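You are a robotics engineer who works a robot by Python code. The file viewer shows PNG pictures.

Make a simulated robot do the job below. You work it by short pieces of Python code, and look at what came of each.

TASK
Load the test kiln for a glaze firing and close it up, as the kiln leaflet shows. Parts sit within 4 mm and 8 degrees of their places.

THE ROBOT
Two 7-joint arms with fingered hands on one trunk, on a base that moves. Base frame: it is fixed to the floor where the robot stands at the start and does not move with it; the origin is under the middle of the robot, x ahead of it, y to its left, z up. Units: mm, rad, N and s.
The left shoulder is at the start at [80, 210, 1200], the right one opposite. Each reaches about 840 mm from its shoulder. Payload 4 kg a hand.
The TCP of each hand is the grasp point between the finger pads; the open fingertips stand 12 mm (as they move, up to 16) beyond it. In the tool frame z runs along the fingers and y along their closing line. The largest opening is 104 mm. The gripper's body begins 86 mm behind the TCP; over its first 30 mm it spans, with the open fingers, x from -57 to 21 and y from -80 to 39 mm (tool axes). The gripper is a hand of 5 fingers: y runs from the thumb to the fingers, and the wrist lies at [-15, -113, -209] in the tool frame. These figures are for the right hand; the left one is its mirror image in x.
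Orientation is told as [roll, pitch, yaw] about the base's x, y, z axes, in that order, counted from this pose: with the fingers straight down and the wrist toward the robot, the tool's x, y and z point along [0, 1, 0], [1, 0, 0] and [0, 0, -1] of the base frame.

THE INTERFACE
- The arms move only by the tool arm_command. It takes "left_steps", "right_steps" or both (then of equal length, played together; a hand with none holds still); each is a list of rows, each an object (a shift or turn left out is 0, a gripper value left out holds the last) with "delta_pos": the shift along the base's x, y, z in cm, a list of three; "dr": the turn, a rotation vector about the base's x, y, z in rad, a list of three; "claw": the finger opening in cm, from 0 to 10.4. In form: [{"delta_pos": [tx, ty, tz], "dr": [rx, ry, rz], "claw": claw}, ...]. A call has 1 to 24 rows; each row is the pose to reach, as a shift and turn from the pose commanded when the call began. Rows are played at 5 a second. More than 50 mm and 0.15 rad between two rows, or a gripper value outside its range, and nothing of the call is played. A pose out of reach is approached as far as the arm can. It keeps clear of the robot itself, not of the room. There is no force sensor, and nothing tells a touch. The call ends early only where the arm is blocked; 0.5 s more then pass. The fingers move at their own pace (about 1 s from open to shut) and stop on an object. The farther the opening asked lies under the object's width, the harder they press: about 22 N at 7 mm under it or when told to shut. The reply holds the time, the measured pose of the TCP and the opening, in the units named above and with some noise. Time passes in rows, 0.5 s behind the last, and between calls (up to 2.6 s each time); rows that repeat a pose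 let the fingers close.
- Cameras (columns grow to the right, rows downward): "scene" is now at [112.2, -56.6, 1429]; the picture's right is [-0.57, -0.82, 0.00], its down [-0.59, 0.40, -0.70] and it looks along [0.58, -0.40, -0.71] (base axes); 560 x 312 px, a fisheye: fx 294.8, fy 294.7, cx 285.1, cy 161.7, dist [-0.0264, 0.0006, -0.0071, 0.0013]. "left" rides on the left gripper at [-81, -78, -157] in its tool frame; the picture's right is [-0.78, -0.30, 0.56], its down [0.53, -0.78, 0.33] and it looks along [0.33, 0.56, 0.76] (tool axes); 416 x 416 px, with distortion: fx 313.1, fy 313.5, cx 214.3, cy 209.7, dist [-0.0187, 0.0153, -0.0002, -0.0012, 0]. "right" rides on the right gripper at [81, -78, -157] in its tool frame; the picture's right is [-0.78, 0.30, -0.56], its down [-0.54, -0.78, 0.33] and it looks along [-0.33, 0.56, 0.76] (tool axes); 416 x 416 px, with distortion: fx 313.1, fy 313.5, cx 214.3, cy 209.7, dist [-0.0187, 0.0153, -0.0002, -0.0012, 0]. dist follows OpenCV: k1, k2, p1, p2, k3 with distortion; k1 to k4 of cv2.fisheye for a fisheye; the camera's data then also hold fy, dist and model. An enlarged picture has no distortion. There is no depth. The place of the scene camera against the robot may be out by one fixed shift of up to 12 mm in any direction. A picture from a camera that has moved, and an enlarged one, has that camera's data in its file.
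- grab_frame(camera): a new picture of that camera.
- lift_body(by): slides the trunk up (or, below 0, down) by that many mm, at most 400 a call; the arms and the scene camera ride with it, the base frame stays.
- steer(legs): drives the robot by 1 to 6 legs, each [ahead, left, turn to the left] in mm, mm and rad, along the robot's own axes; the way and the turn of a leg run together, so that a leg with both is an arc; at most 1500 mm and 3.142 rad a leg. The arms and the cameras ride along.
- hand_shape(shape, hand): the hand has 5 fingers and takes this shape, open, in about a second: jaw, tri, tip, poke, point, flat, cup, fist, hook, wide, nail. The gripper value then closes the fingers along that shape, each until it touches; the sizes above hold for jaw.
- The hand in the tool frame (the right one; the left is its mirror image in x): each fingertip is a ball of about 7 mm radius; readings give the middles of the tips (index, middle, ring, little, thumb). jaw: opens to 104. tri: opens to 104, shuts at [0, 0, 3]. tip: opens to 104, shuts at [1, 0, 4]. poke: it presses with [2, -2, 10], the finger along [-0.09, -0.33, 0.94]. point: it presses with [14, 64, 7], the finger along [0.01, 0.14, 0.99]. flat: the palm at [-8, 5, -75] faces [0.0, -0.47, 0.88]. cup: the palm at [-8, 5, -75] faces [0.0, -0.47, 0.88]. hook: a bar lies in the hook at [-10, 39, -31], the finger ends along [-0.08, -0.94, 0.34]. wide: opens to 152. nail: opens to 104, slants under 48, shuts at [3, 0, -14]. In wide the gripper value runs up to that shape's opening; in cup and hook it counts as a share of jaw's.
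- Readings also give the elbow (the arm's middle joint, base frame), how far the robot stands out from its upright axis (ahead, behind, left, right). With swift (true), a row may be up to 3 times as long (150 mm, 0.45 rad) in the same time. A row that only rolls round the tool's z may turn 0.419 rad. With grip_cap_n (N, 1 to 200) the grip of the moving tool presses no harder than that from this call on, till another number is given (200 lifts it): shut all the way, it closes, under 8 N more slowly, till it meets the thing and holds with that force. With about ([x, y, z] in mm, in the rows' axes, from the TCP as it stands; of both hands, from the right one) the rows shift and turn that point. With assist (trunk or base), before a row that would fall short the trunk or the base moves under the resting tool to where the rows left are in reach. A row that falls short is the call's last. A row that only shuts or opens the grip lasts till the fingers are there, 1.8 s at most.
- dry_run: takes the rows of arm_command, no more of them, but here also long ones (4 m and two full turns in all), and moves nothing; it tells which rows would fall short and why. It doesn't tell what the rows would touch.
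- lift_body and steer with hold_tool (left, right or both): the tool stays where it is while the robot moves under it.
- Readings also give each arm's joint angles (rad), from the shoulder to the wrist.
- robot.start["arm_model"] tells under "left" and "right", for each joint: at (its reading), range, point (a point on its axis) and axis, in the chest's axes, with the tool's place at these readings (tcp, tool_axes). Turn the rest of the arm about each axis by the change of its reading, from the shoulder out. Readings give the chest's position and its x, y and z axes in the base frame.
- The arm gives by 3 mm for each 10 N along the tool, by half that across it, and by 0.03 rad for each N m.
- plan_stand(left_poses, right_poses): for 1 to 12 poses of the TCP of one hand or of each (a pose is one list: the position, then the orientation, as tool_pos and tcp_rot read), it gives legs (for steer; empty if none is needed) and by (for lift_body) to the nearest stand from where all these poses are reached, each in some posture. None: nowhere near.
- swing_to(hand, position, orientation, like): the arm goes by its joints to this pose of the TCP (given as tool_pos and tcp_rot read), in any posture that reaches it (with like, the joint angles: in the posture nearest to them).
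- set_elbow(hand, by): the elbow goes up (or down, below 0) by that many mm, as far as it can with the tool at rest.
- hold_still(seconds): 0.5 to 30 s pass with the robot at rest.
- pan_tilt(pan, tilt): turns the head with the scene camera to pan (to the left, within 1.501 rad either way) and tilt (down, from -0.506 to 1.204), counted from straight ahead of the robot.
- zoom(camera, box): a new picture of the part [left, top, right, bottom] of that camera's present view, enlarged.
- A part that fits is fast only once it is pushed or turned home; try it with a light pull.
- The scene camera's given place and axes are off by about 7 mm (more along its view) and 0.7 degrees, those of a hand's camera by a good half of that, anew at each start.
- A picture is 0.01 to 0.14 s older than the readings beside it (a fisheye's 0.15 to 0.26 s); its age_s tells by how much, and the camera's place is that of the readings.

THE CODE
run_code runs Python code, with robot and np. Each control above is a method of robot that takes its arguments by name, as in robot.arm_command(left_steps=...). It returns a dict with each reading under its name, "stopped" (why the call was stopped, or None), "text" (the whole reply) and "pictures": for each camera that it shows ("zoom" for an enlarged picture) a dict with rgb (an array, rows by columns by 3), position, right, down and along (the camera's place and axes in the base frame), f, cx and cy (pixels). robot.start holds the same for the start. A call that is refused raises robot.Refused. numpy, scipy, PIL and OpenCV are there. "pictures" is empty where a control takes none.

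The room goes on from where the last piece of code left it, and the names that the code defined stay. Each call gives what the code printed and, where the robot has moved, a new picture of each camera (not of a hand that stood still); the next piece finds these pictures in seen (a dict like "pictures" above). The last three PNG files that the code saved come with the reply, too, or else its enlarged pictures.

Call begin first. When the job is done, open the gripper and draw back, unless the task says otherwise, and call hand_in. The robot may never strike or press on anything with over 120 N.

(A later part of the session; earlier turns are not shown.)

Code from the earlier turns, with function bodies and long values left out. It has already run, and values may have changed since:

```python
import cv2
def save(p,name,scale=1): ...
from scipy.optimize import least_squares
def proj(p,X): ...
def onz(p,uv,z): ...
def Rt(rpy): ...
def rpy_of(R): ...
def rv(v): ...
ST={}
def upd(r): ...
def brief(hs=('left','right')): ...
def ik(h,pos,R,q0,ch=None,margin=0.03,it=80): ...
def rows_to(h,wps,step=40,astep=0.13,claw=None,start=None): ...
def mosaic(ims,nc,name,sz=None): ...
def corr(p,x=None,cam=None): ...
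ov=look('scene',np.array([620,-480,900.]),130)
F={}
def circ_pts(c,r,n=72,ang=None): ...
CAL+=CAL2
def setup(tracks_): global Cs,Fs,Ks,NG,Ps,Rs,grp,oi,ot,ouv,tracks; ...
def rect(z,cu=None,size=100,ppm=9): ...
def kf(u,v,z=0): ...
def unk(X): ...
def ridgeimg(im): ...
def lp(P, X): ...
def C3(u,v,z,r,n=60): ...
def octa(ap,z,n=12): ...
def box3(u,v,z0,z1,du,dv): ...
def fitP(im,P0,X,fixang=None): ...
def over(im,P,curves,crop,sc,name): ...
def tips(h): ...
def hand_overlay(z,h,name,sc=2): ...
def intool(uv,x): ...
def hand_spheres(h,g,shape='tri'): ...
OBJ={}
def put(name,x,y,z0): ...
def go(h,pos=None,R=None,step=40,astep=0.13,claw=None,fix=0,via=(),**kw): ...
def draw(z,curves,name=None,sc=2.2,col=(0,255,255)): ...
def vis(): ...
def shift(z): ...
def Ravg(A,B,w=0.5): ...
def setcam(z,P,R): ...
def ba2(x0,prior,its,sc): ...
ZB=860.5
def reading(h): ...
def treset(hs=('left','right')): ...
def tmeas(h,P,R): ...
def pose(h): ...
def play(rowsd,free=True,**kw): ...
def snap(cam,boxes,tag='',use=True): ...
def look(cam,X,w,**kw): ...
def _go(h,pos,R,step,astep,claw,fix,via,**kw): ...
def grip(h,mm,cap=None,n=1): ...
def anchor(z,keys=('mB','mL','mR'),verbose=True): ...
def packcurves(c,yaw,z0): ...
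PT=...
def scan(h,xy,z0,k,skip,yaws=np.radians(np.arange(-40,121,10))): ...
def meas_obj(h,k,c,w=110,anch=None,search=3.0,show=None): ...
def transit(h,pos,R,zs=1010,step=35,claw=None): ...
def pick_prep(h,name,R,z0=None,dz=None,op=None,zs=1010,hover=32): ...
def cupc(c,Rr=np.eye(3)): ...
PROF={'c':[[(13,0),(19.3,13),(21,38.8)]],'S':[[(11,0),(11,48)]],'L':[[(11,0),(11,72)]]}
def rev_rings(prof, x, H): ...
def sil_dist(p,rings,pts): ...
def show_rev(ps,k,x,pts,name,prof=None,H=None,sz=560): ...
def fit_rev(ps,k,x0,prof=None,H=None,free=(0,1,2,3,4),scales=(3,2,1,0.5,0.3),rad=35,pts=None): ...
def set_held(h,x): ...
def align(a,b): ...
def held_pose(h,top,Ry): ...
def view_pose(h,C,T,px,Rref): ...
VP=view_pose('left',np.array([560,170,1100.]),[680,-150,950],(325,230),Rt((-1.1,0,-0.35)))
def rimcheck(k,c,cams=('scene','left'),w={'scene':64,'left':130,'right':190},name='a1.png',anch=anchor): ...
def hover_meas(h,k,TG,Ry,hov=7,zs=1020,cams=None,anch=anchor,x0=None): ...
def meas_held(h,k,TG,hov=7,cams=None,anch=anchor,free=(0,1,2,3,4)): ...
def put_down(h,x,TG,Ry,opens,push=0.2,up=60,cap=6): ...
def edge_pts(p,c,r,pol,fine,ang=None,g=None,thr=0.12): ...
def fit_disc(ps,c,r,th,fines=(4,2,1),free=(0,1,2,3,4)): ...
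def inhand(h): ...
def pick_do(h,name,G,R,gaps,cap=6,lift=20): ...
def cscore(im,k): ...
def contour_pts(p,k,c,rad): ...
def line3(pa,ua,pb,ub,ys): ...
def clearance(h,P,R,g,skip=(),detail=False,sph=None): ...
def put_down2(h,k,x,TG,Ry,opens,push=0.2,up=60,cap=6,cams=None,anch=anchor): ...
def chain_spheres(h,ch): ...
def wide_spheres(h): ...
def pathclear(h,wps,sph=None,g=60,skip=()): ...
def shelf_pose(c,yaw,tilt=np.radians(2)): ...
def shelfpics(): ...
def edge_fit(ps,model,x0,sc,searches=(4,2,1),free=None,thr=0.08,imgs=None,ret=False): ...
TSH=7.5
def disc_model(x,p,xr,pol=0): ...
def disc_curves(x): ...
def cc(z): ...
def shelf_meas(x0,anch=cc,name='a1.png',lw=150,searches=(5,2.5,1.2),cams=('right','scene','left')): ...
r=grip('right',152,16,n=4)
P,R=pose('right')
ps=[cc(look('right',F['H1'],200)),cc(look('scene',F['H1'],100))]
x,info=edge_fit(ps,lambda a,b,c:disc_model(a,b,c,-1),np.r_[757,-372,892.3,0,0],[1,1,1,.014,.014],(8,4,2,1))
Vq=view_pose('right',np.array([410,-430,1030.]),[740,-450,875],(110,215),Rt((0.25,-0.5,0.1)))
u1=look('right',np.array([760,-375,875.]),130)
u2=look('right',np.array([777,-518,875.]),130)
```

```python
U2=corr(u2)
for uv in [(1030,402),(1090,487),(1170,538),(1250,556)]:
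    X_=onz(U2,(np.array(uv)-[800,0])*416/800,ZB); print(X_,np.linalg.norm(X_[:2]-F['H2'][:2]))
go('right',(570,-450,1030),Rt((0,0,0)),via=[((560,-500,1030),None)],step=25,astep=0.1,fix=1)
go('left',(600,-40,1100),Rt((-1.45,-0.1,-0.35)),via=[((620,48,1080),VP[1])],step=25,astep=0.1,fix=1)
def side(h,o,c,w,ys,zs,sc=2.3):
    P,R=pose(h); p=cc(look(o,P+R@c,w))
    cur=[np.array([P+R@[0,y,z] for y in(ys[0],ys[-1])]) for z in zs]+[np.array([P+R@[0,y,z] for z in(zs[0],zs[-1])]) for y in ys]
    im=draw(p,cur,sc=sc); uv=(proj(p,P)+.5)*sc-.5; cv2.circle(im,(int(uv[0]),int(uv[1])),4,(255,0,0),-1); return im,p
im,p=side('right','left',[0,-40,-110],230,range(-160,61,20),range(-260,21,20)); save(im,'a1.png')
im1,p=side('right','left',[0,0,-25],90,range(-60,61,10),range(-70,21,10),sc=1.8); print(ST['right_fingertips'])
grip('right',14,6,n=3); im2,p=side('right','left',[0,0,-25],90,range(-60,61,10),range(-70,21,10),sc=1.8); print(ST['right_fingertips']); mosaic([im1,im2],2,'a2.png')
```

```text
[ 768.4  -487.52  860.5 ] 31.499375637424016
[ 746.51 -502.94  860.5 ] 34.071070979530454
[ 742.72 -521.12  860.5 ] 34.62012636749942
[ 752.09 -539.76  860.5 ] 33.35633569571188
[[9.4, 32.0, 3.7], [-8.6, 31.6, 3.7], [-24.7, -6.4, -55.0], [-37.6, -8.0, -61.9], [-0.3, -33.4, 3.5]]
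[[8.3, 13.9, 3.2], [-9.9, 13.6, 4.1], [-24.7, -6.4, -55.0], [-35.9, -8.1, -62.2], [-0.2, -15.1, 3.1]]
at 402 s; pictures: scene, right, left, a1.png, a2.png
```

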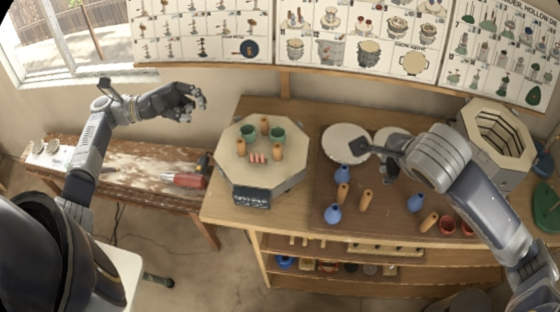

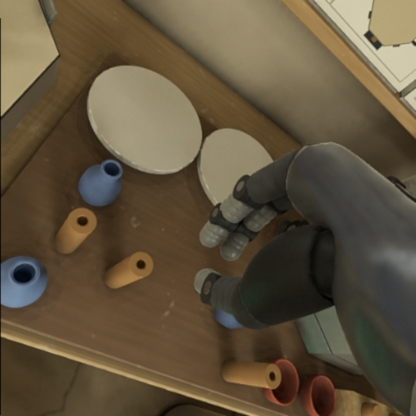

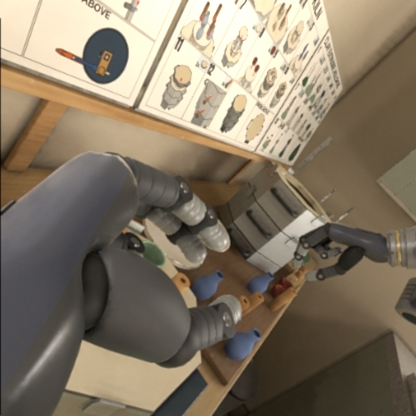

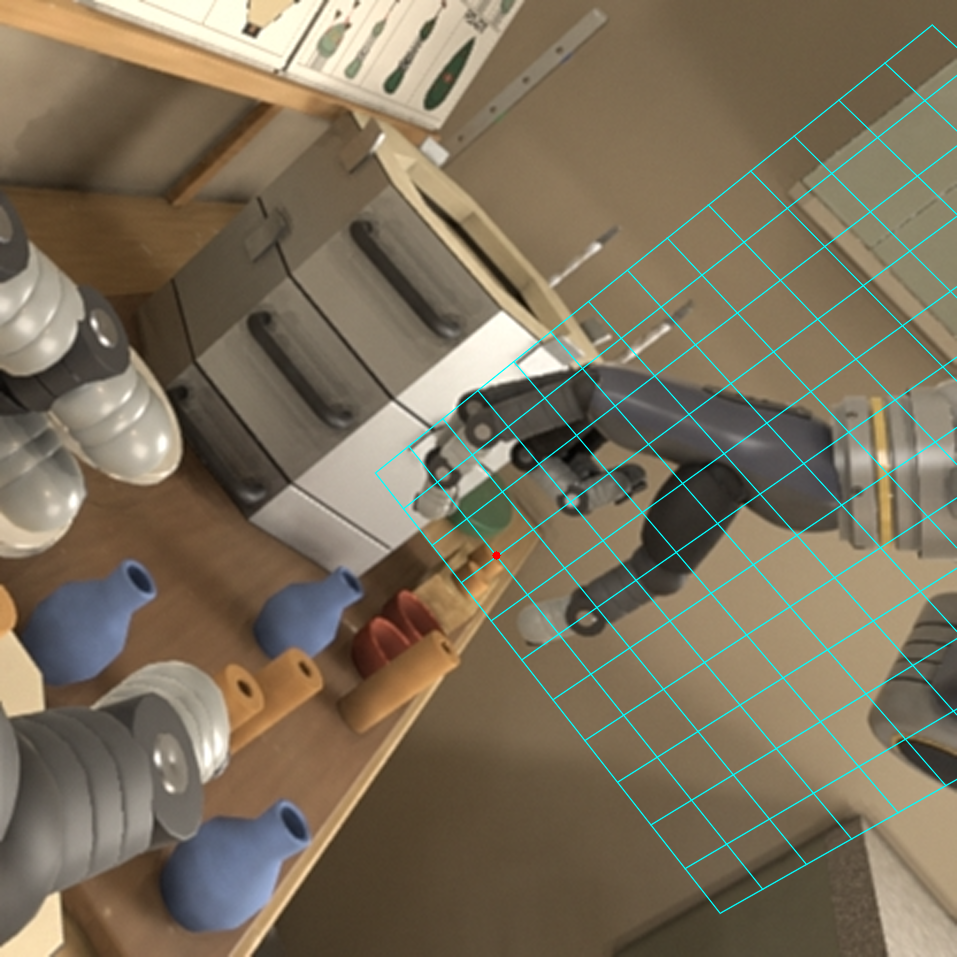

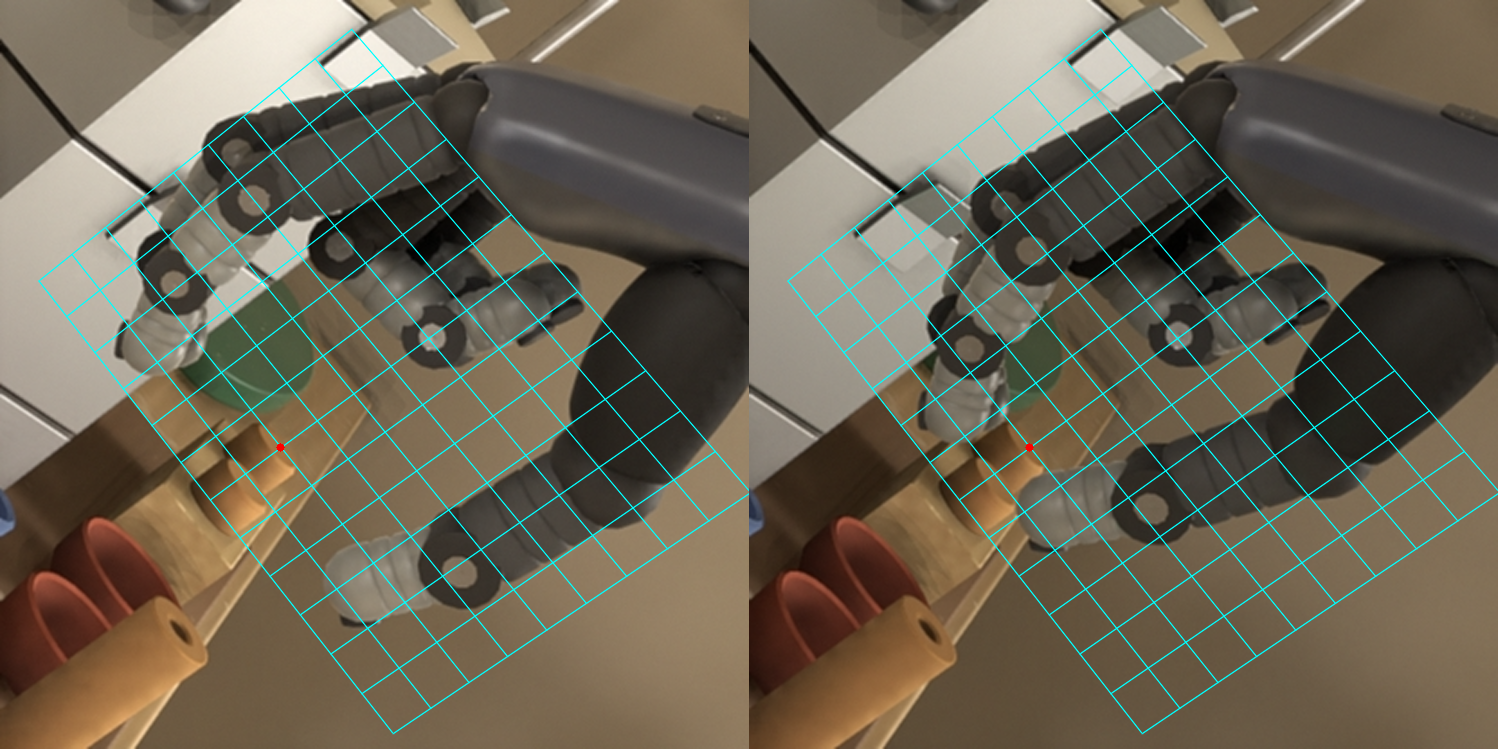

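```python
r=upd(robot.hand_shape(shape='hook',hand='right')); print(r['right_finger_gap'],r['right_fingertips'])
ims=[]
for g in (104,70,35,0):
    r=grip('right',g,6,n=4); print(g,r['right_finger_gap'],r['right_fingertips'])
    im,p=side('right','left',[0,15,-45],100,range(-60,81,10),range(-90,11,10),sc=1.8); ims.append(im)
mosaic(ims,2,'a1.png'); r=grip('right',104,6,n=4)
```

```text
39.8 [[9.6, 34.7, -15.3], [-11.5, 41.5, -9.1], [-28.8, 33.6, -15.2], [-47.4, 24.1, -29.0], [49.2, 48.9, -40.7]]
104 39.8 [[8.4, 33.2, -17.1], [-11.1, 36.3, -10.9], [-27.9, 31.4, -15.9], [-46.7, 22.7, -30.1], [50.1, 48.1, -40.7]]
70 26.9 [[8.4, 17.2, -26.9], [-10.7, 19.3, -21.3], [-27.5, 15.6, -25.9], [-43.7, 8.8, -38.5], [49.3, 48.4, -41.4]]
35 13.8 [[7.7, 7.5, -40.5], [-10.0, 8.0, -35.8], [-26.5, 4.7, -39.6], [-44.8, 2.2, -50.6], [49.5, 48.8, -42.4]]
0 3.5 [[8.1, 2.2, -52.0], [-10.3, 2.0, -48.5], [-27.3, -0.7, -52.4], [-44.1, -1.3, -60.1], [40.1, 53.1, -43.9]]
at 412 s; pictures: scene, right, a1.png
```

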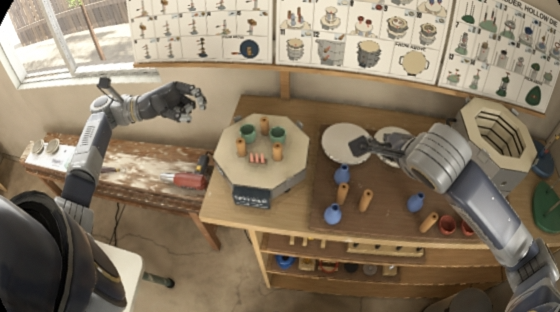

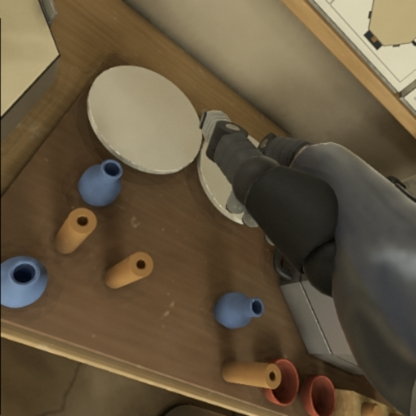

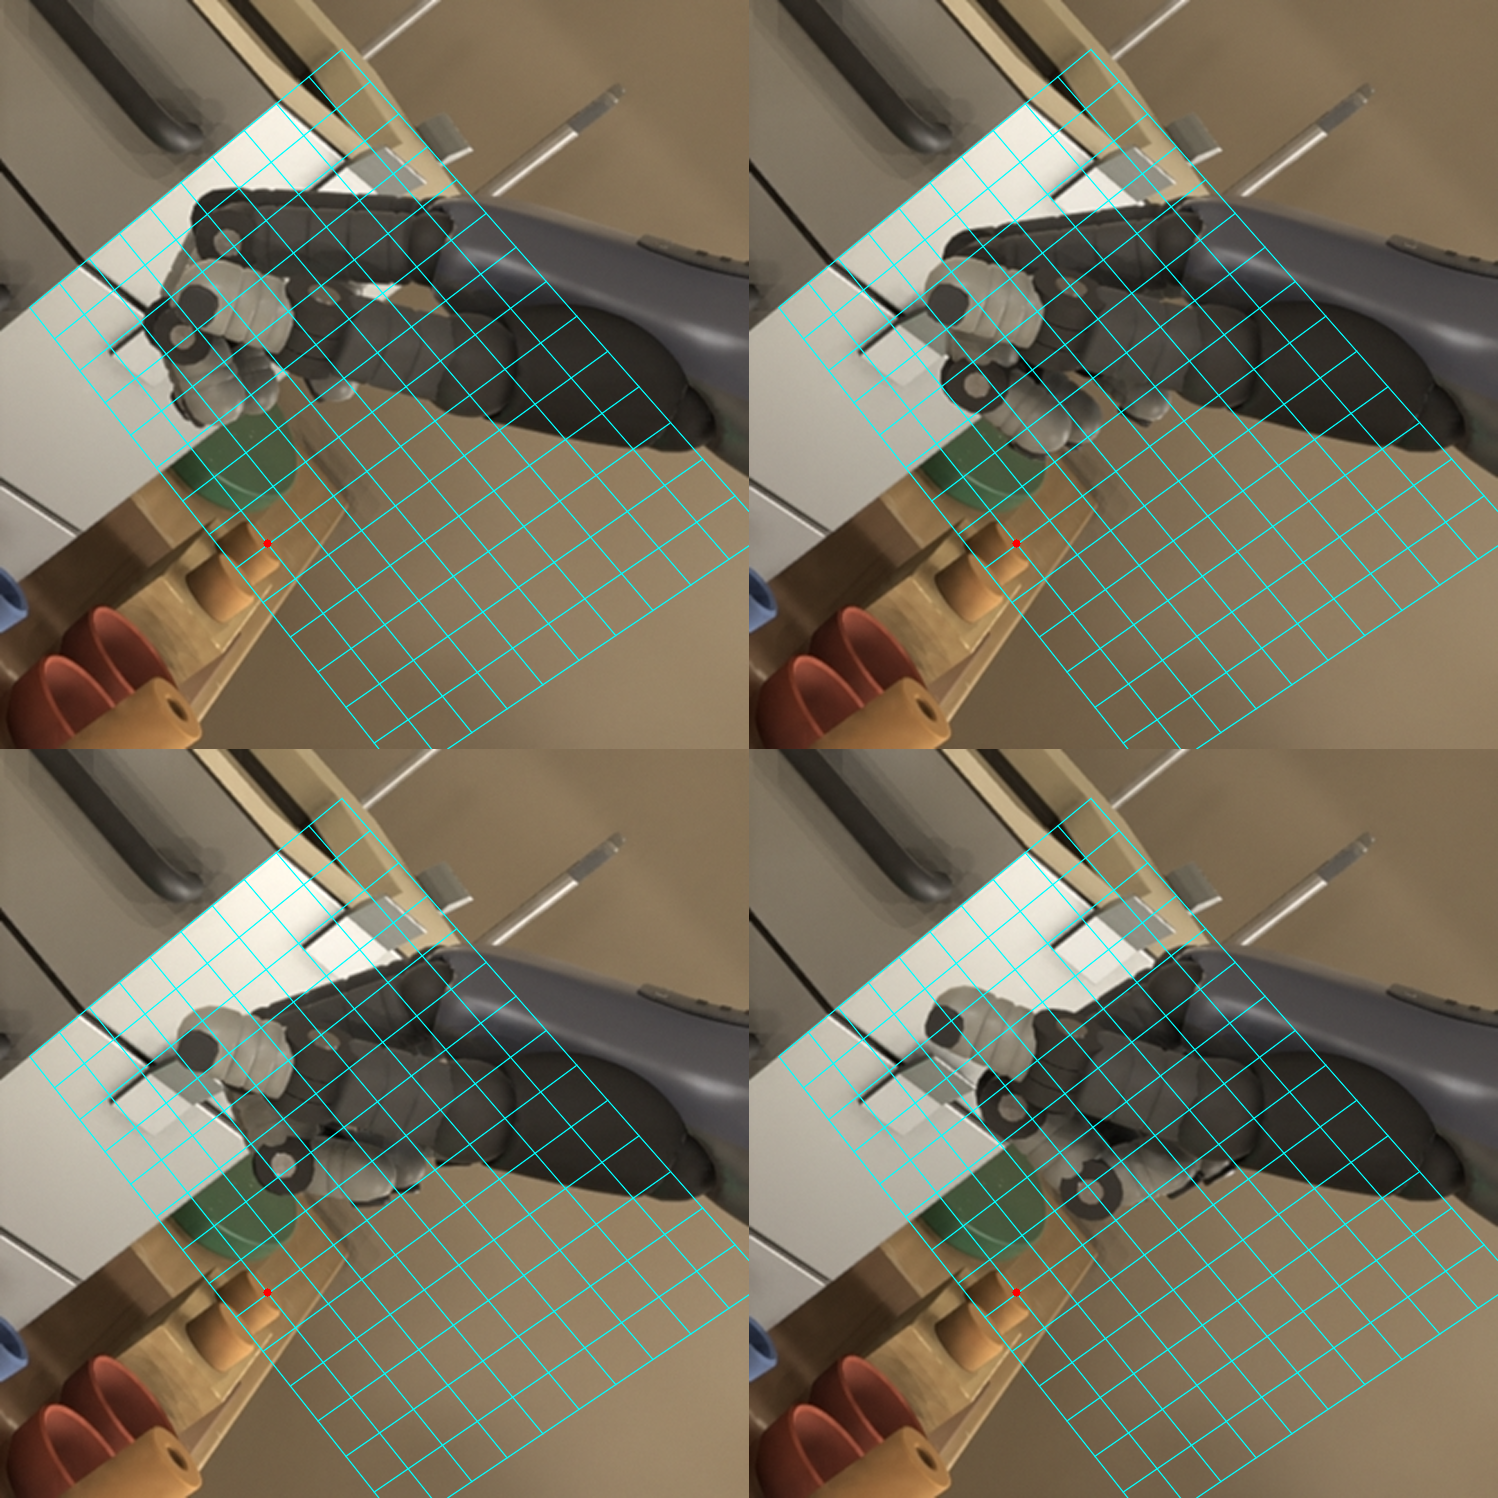

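```python
r=upd(robot.hand_shape(shape='jaw',hand='right')); print(r['right_finger_gap'],r['right_fingertips'])
ims=[]
for g in (104,80,60,40):
    r=grip('right',g,6,n=4); print(g,r['right_finger_gap'],r['right_fingertips'])
    im,p=side('right','left',[0,45,-20],60,range(10,81,10),range(-50,11,10),sc=1.7); ims.append(im)
mosaic(ims,2,'a1.png')
```

```text
96.4 [[6.4, 57.7, 3.0], [-11.3, 56.8, 3.2], [-27.5, 56.0, -0.2], [-44.7, 56.6, -19.5], [5.0, -54.6, 3.0]]
104 103.3 [[6.4, 57.7, 3.0], [-10.6, 59.1, 3.8], [-27.9, 59.4, -0.4], [-41.9, 53.8, -16.7], [1.0, -60.4, 1.9]]
80 78.1 [[6.5, 46.6, 4.0], [-11.8, 46.7, 3.8], [-28.6, 47.0, -0.9], [-43.4, 49.0, -15.5], [-0.4, -47.9, 3.5]]
60 59.2 [[6.5, 37.0, 4.4], [-10.4, 37.3, 3.5], [-26.8, 38.1, -0.5], [-43.1, 40.1, -12.3], [0.3, -38.5, 2.5]]
40 38.4 [[5.8, 26.9, 4.2], [-11.4, 27.4, 4.5], [-26.7, 28.2, 0.1], [-42.9, 29.4, -11.6], [0.0, -27.4, 3.6]]
at 419 s; pictures: scene, a1.png
```

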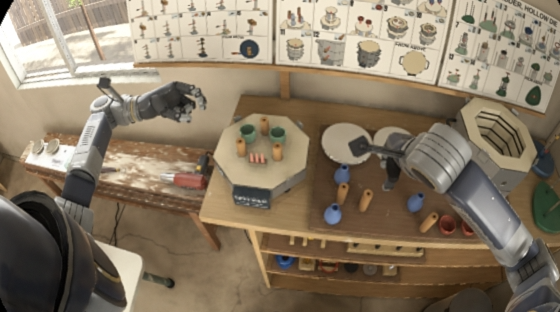

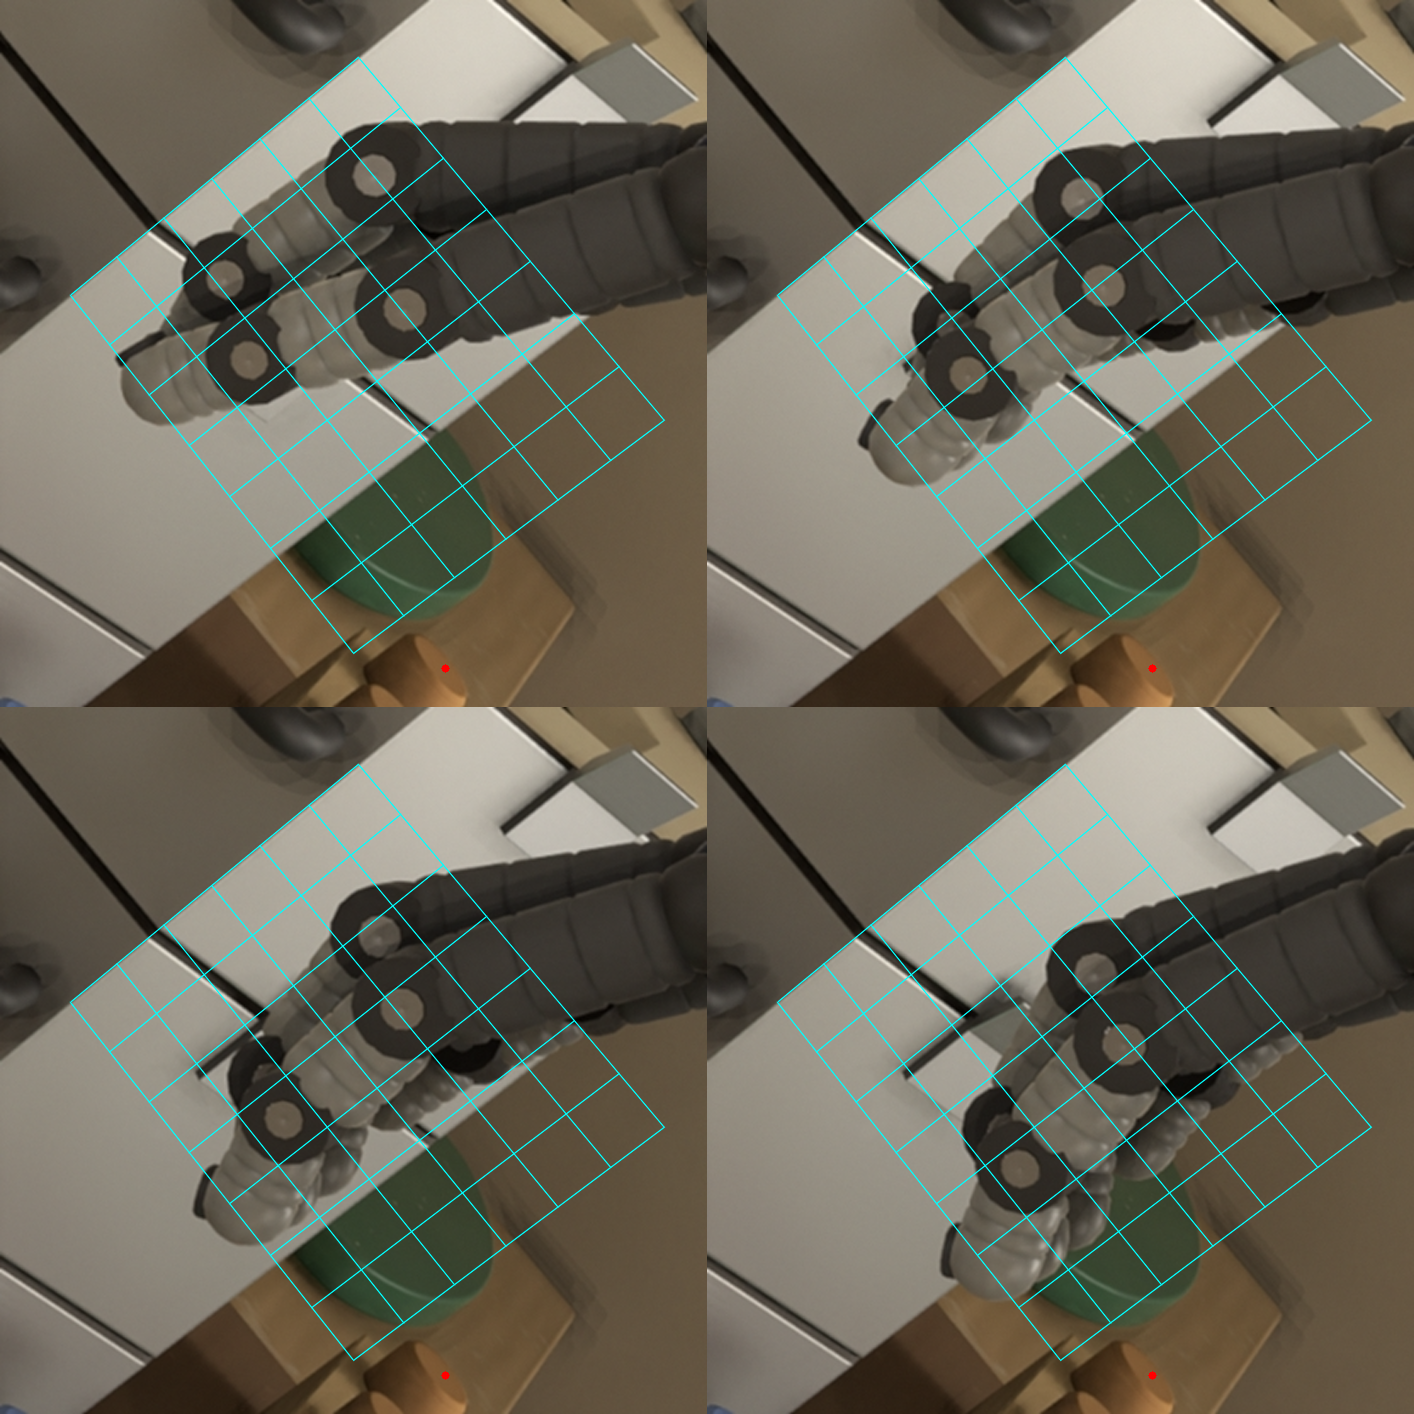

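```python
upd(robot.hand_shape(shape='tri',hand='right')); grip('right',56,6,n=2)
BODY=[[(x,22,-88,15),(x,0,-105,18),(x*0.7-4,-25,-122,24)] for x in(6,-18,-42)]+[[(-15,-30,-126,28),(-15,-52,-145,37),(-15,-80,-180,41),(-15,-113,-209,58)],[(85,-84,-166,28),(30,-85,-175,16)]]
def hand_spheres(h,g,shape='tri'):
    t=g/2+7; G=[14,50,60,104]; f=lambda v:np.interp(g,G,v)
    ch=[[(9,t,4,7.5),(9,f([22,39.5,45,55]),f([-8,-9,-10,-13]),8.5),(10,f([31,42,47,50]),-32,10),(10,25,-80,12)],
        [(-9.5,t,4,7.5),(-9.5,f([25,43,49,67]),f([-6,-8,-8,-14]),8.5),(-9,f([40,52,57,65]),f([-28,-34,-35,-42]),10),(-9,28,-80,12)],
        [(-25,-8,-55,8),(-26,-2,-37,9),(-27,25,-34,10),(-27,24,-80,12)],
        [(-36,-8,-62,8),(-40,-2,-46,9),(-44,20,-42,10),(-45,18,-84,12)],
        [(0,-t-1,3,8),(0,f([-27.5,-43,-47,-58]),f([-15,-17,-17,-20]),10),(0,f([-38,-44,-45,-46]),-48,12.5),(0,-36,-68,17),(0,-32,-89,20)]]
    return chain_spheres(h,ch+BODY)
def dirv(a): return np.array([np.cos(a),np.sin(a),0])
GA=56
def poseA(c,psi,al,out=0,dz=0,s=9):
    R=Rt((0,0,psi))@rv([al,0,0]); sg=np.radians(36)+al; eh=s*np.sin(sg)-6.3*np.cos(sg); ev=s*np.cos(sg)+6.3*np.sin(sg)
    tip=np.array(c)+dirv(psi)*(71.3-eh+out)+[0,0,-TSH-ev+dz]
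    return tip-R@np.array([0,GA/2+6.6,4]),R
def poseB(c,psi,ph,out=0,dz=0,gB=25):
    R=Rt((0,0,psi))@rv([-ph,0,0]); tip=np.array(c)-dirv(psi)*(72-4+out)+[0,0,-TSH-8.5+dz]
    return tip-R@np.array([0,-gB/2-8,3]),R
def cl3(h,P,R,g,skip): return sorted([(round(v),k) for k,v in clearance(h,P,R,g,skip=skip,detail=True).items()])[:2]
for ps_ in (-30,-20,-10,0,10,20,30):
    psi=np.radians(ps_)
    print(ps_,'A',[(a,cl3('right',*poseA(F['H1'],psi,np.radians(a),out=10),GA,['H1'])[0]) for a in(8,14,20)],'B',cl3('left',*poseB(F['H1'],psi,np.radians(35)),38,['H1']),cl3('left',*poseB(F['H1'],psi,np.radians(35)),38,['H1','v2']))
for ps_ in (-20,-10,0,10,20,30):
    psi=np.radians(ps_)
    print('H2',ps_,'A',[(a,cl3('right',*poseA(F['H2'],psi,np.radians(a),out=10),GA,['H2','H1'])[0]) for a in(4,8,14)])
```

```text
-30 A [(8, (5, 'leaflet')), (14, (-10, 'leaflet')), (20, (-25, 'leaflet'))] B [(14, 'kiln'), (21, 'v2')] [(14, 'kiln'), (28, 'v1')]
-20 A [(8, (19, 'leaflet')), (14, (2, 'leaflet')), (20, (-15, 'leaflet'))] B [(2, 'v2'), (21, 'kiln')] [(21, 'kiln'), (28, 'v1')]
-10 A [(8, (23, 'leaflet')), (14, (7, 'leaflet')), (20, (-9, 'leaflet'))] B [(-14, 'v2'), (20, 'L1')] [(20, 'L1'), (29, 'v1')]
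0 A [(8, (20, 'leaflet')), (14, (4, 'leaflet')), (20, (-13, 'leaflet'))] B [(-18, 'v2'), (10, 'L1')] [(10, 'L1'), (21, 'v1')]
10 A [(8, (18, 'leaflet')), (14, (1, 'leaflet')), (20, (-15, 'leaflet'))] B [(-8, 'v2'), (10, 'L1')] [(10, 'L1'), (19, 'L2')]
20 A [(8, (16, 'leaflet')), (14, (0, 'leaflet')), (20, (-16, 'leaflet'))] B [(2, 'v2'), (10, 'L2')] [(10, 'L2'), (23, 'L1')]
30 A [(8, (15, 'leaflet')), (14, (0, 'leaflet')), (20, (-15, 'leaflet'))] B [(4, 'v2'), (12, 'L2')] [(12, 'L2'), (28, 'v3')]
H2 -20 A [(4, (21, 'leaflet')), (8, (10, 'leaflet')), (14, (-6, 'leaflet'))]
H2 -10 A [(4, (25, 'leaflet')), (8, (15, 'leaflet')), (14, (-2, 'leaflet'))]
H2 0 A [(4, (23, 'leaflet')), (8, (12, 'leaflet')), (14, (-5, 'leaflet'))]
H2 10 A [(4, (21, 'leaflet')), (8, (10, 'leaflet')), (14, (-7, 'leaflet'))]
H2 20 A [(4, (18, 'leaflet')), (8, (8, 'leaflet')), (14, (-8, 'leaflet'))]
H2 30 A [(4, (13, 'rings')), (8, (6, 'leaflet')), (14, (-9, 'leaflet'))]
at 422 s; pictures: scene, right
```

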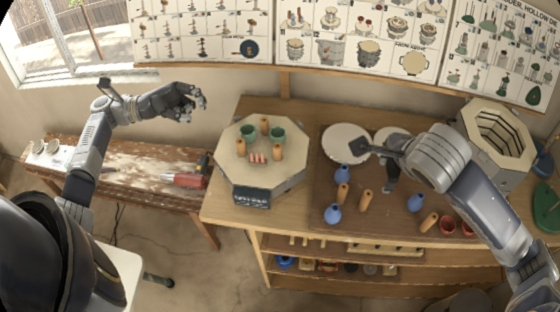

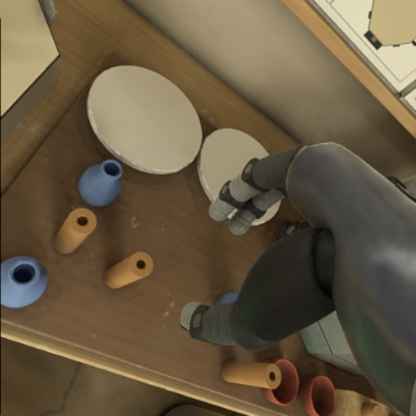

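```python
ims=[]
for sh in ('cup','flat','point','poke'):
    r=upd(robot.hand_shape(shape=sh,hand='right'))
    for g in (104,70,35,0):
        r=grip('right',g,6,n=4); print(sh,g,r['right_finger_gap'],r['right_fingertips'])
        if sh=='cup' or g==104:
            im,p=side('right','left',[0,40,-45],110,range(-20,121,10),range(-90,11,10),sc=1.3); ims.append(im)
mosaic(ims,4,'a1.png')
```

```text
cup 104 60.1 [[19.0, 98.8, -29.1], [-8.8, 110.2, -24.4], [-36.8, 98.6, -24.4], [-63.6, 76.9, -40.5], [53.9, 39.2, -34.6]]
cup 70 42.0 [[19.0, 90.0, -17.7], [-8.6, 100.6, -13.2], [-35.2, 89.0, -14.8], [-62.6, 69.2, -30.7], [53.9, 39.2, -34.6]]
cup 35 22.3 [[15.3, 75.5, -8.0], [-9.2, 83.4, -1.2], [-35.2, 77.1, -5.0], [-59.0, 58.4, -23.4], [49.4, 42.6, -35.3]]
cup 0 0.0 [[9.6, 17.3, -2.9], [-8.8, 18.3, 3.7], [-29.7, 35.5, 1.5], [-44.6, 7.2, -19.1], [53.8, 39.4, -35.7]]
flat 104 96.2 [[11.8, 96.0, -23.5], [-10.3, 105.8, -19.2], [-33.1, 97.7, -24.2], [-55.5, 75.0, -36.3], [41.3, 56.9, -47.1]]
flat 70 96.2 [[11.8, 96.0, -23.5], [-10.3, 105.8, -19.2], [-33.1, 97.7, -24.2], [-55.5, 75.0, -36.3], [41.3, 56.9, -47.1]]
flat 35 96.2 [[11.8, 96.0, -23.5], [-10.3, 105.8, -19.2], [-33.1, 97.7, -24.2], [-55.5, 75.0, -36.3], [41.3, 56.9, -47.1]]
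flat 0 96.2 [[11.8, 96.0, -23.5], [-10.3, 105.8, -19.2], [-33.1, 97.7, -24.2], [-55.5, 75.0, -36.3], [41.3, 56.9, -47.1]]
point 104 0.0 [[13.8, 62.9, -0.1], [-9.2, -6.8, -57.6], [-25.1, -9.0, -61.7], [-37.2, -9.9, -66.9], [17.5, 31.1, -27.2]]
point 70 0.0 [[13.8, 62.9, -0.1], [-9.2, -6.8, -57.6], [-25.1, -9.0, -61.7], [-37.2, -9.9, -66.9], [17.5, 31.1, -27.2]]
point 35 0.0 [[13.8, 62.9, -0.1], [-9.2, -6.8, -57.6], [-25.1, -9.0, -61.7], [-37.2, -9.9, -66.9], [17.5, 31.1, -27.2]]
point 0 0.0 [[13.8, 62.9, -0.1], [-9.2, -6.8, -57.6], [-25.1, -9.0, -61.7], [-37.2, -9.9, -66.9], [17.5, 31.1, -27.2]]
poke 104 0.0 [[2.9, 1.3, 3.6], [-9.2, -3.8, -47.1], [-25.3, -6.2, -55.2], [-36.4, -9.2, -62.1], [5.6, -3.0, -41.0]]
poke 70 0.0 [[2.9, 1.3, 3.6], [-9.2, -3.8, -47.1], [-25.3, -6.2, -55.2], [-36.4, -9.2, -62.1], [5.6, -3.0, -41.0]]
poke 35 0.0 [[2.9, 1.3, 3.6], [-9.2, -3.8, -47.1], [-25.3, -6.2, -55.2], [-36.4, -9.2, -62.1], [5.6, -3.0, -41.0]]
poke 0 0.0 [[2.9, 1.3, 3.6], [-9.2, -3.8, -47.1], [-25.3, -6.2, -55.2], [-36.4, -9.2, -62.1], [5.6, -3.0, -41.0]]
at 480 s; pictures: scene, right
```

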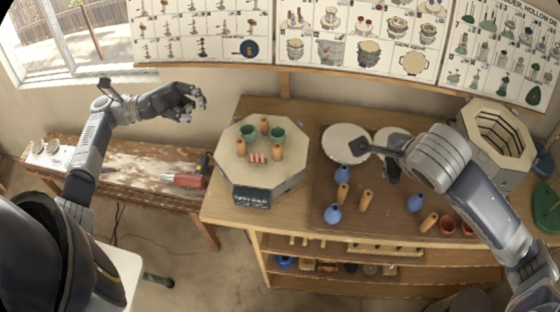

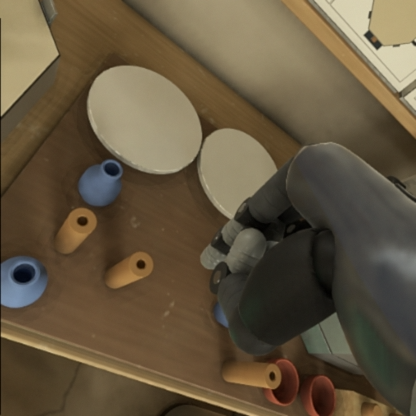

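```python
r=upd(robot.hand_shape(shape='cup',hand='right')); ims2=[]
for g in (30,22,15,8,3):
    r=grip('right',g,6,n=4); r=upd(robot.hold_still(seconds=1)); print(g,r['right_finger_gap'],r['right_fingertips'])
    im,p=side('right','left',[0,45,-30],80,range(0,101,10),range(-70,11,10),sc=1.4); ims2.append(im)
mosaic(ims2,3,'a2.png'); mosaic(ims,4,'a1.png',450)
```

```text
30 17.4 [[16.1, 74.9, -6.9], [-9.5, 82.9, -0.1], [-35.1, 75.3, -5.9], [-58.9, 56.2, -21.0], [53.9, 39.9, -34.8]]
22 12.5 [[14.8, 70.4, -5.0], [-9.6, 77.5, 1.7], [-33.4, 69.4, -3.0], [-58.0, 52.0, -18.3], [53.9, 39.9, -34.8]]
15 8.7 [[14.9, 64.8, -3.7], [-9.4, 72.3, 3.7], [-34.6, 66.0, -0.7], [-56.5, 47.8, -17.1], [53.1, 39.6, -35.2]]
8 4.3 [[13.8, 60.7, -2.8], [-9.8, 67.4, 6.8], [-33.3, 60.3, -0.1], [-55.9, 45.7, -15.6], [53.2, 40.8, -34.5]]
3 1.7 [[13.6, 57.2, -1.2], [-9.7, 64.1, 7.5], [-33.4, 58.0, 0.8], [-55.1, 42.2, -15.8], [54.1, 41.5, -34.9]]
at 492 s; pictures: scene, a2.png, a1.png
```

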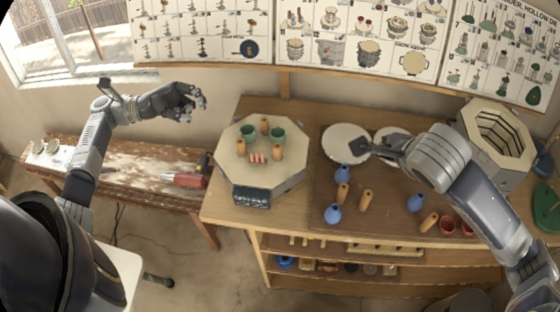

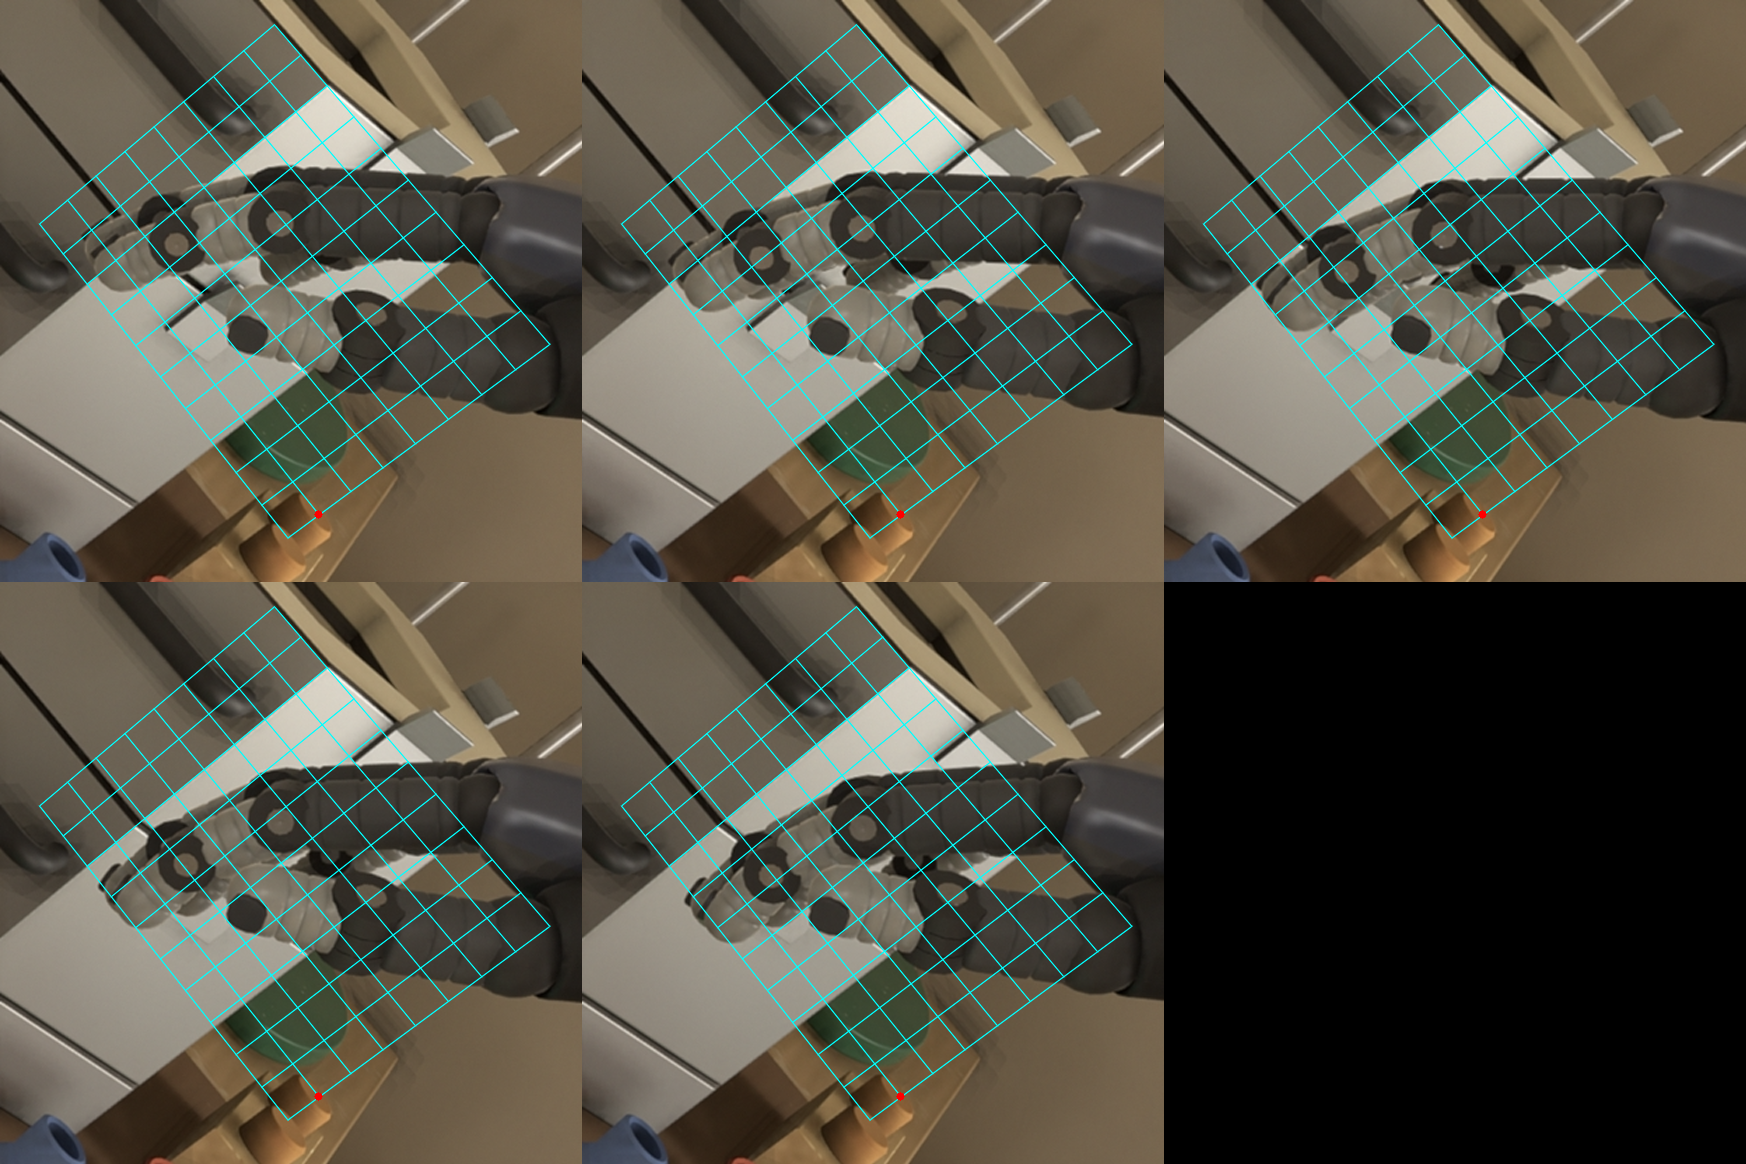

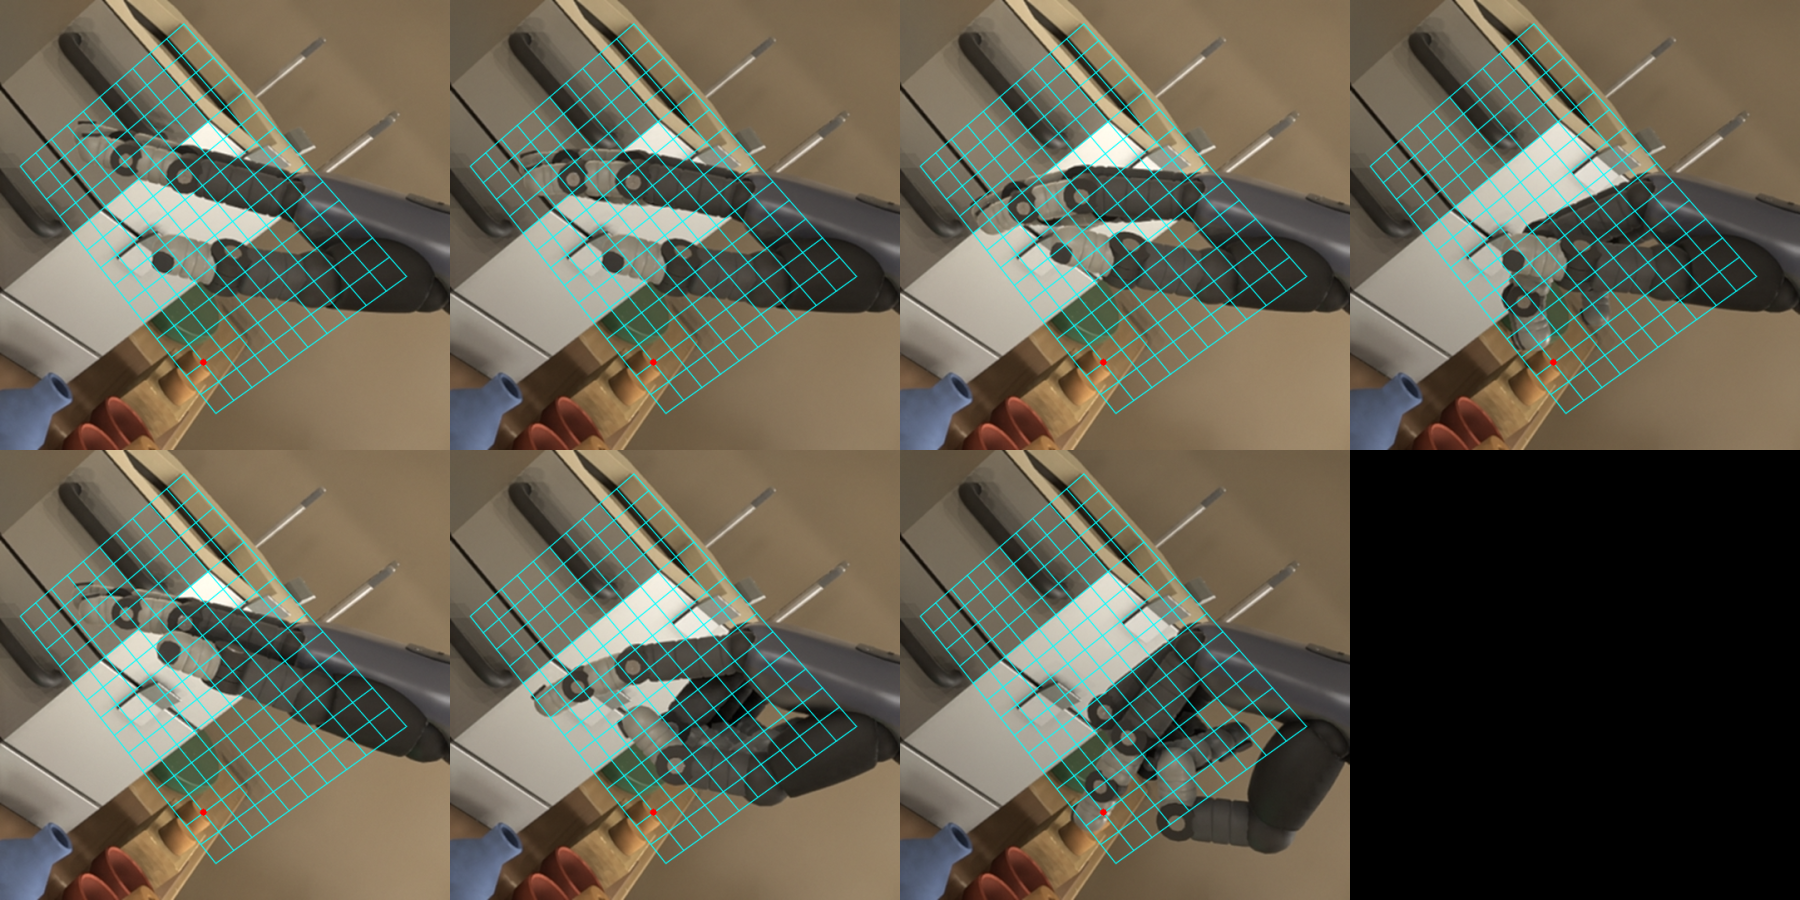

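```python
upd(robot.hand_shape(shape='tri',hand='right')); grip('right',28,6,n=2)
ps=[cc(v) for v in (CAL[7],CAL[16],CAL[19],ov,u1)]
ps=[p for p in ps if (lambda uv:20<uv[0]<p['rgb'].shape[1]-20 and 20<uv[1]<p['rgb'].shape[0]-20)(proj(p,F['v2']))]
def vprof(a): return [[(a[0],0),(a[1],a[5]),(a[2],a[6]),(a[3],a[7])],[(a[3],a[7]),(a[4],62.3)]]
pts=[contour_pts(p,'v',F['v2']-[0,0,31],20) for p in ps]
def rs(y):
    out=[]
    for i,(p,q) in enumerate(zip(ps,pts)):
        xx=np.r_[F['v2'][:2]+y[8+2*i:10+2*i],ZB+62.3,0,0]; out.append((sil_dist(p,rev_rings(vprof(y),xx,62.3),q)+.5)*np.linalg.norm(xx[:3]-p['position'])/p['f'])
    return np.concatenate(out+[y[8:]*1.0])
s_=least_squares(rs,np.r_[13,20,18.3,9.2,10.2,19,33,48.6,np.zeros(2*len(ps))],loss='cauchy',f_scale=0.3); print(s_.x,len(ps))
PROF['v']=vprof(s_.x); PT['v'].update(H=62.3,dz=-2.5,open=27)
show_rev(ps,'v',np.r_[F['v2'][:2],ZB+62.3,0,0],pts,'a3.png',sz=416)
print(scan('right',F['v2'],ZB,'v',['v2']))
Rg=Rt((0,0,np.radians(60)))
G=pick_prep('right','v2',Rg,zs=1020,hover=40)
```

```text
[12.91 19.34 18.62  8.74  9.76 16.24 31.8  47.86  0.42  1.47 -0.01  0.29  0.66 -0.05  2.29 -0.  ] 4
-40:22H1 -30:18L1 -20:13L1 -10:10L1 0:8L1 10:9L1 20:11L1 30:15L1 40:20L1 50:24H1 60:25H1 70:27H1 80:30H1 90:33H1 100:36L1 110:32L1 120:26L1
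seen (array([ 648.26, -369.54,  922.8 ]), np.float64(6.949183458312837), 0.016433941516048954, 1.0, 0.48430258737959697) delta [-0.2  -0.46  0.  ]
clear (25.2, 'H1')
at 499 s; pictures: scene, right, a3.png, a1.png
```

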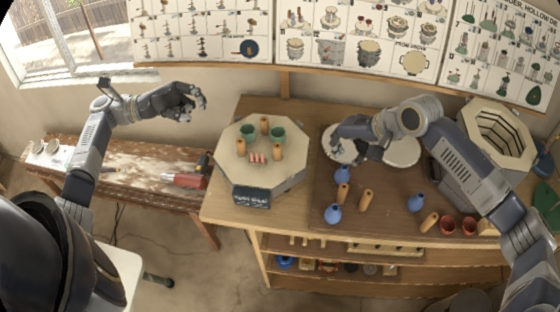

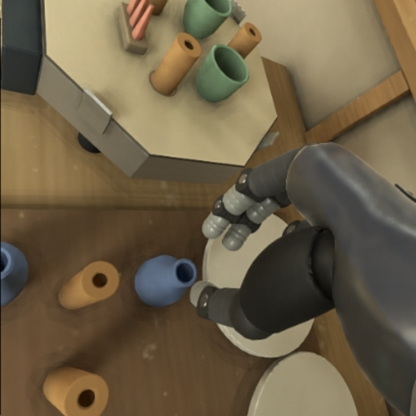

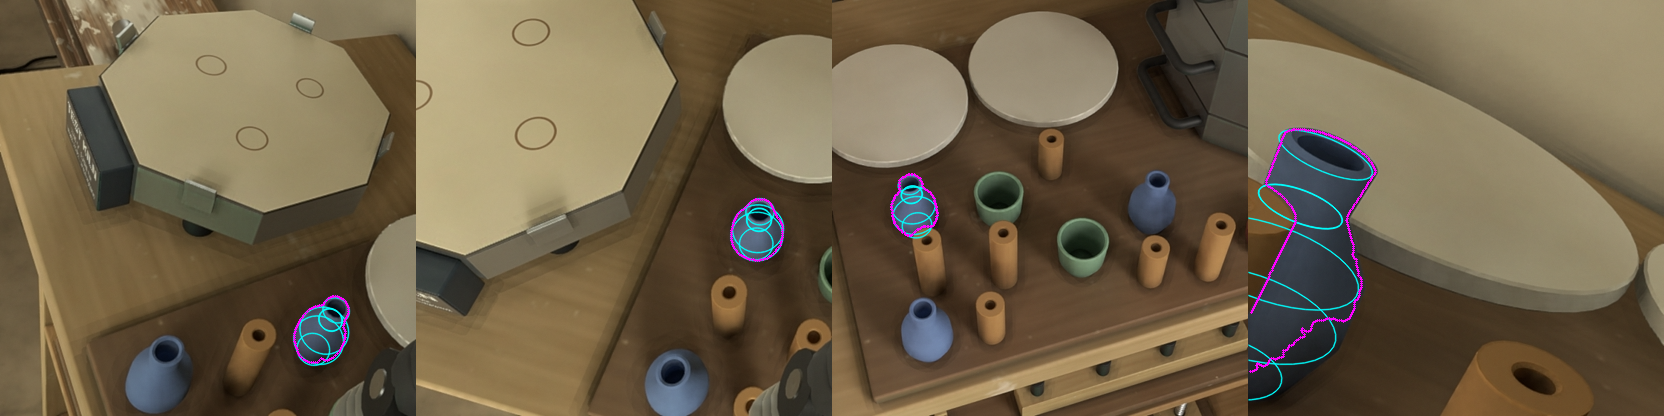

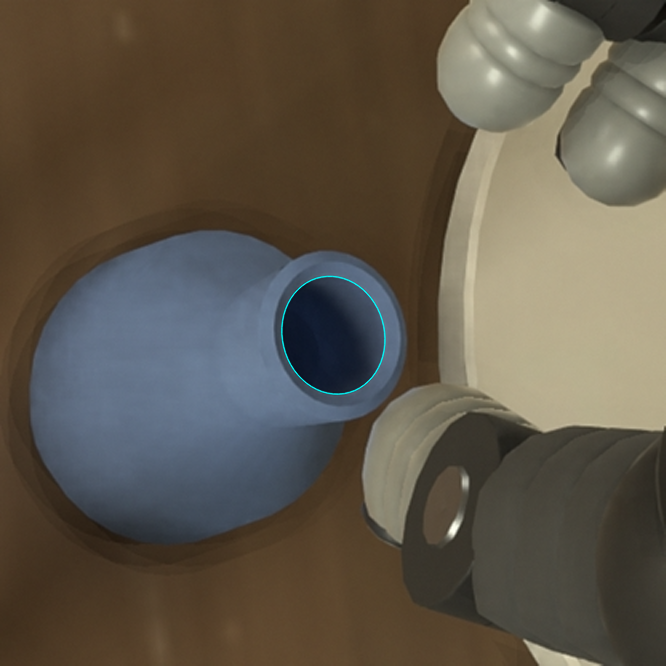

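```python
PROF['v']=vprof([13,19.7,18.8,9,10,16.5,32,48])
pick_do('right','v2',G+Rg@[0,-0.9,0]+[0,0,-0.7],Rg,[18,14,10.5],lift=12)
```

```text
18 gap 17.7 [[8.9, 17.4, 4.0], [-9.1, 15.7, 4.5], [0.3, -16.4, 3.1]]
14 gap 13.6 [[9.2, 14.8, 3.8], [-9.5, 14.4, 4.3], [0.4, -16.4, 2.5]]
10.5 gap 13.5 [[7.8, 14.4, 4.0], [-7.7, 13.1, 4.5], [0.1, -13.9, 2.3]]
gap 12.8
at 507 s; pictures: scene, right
```

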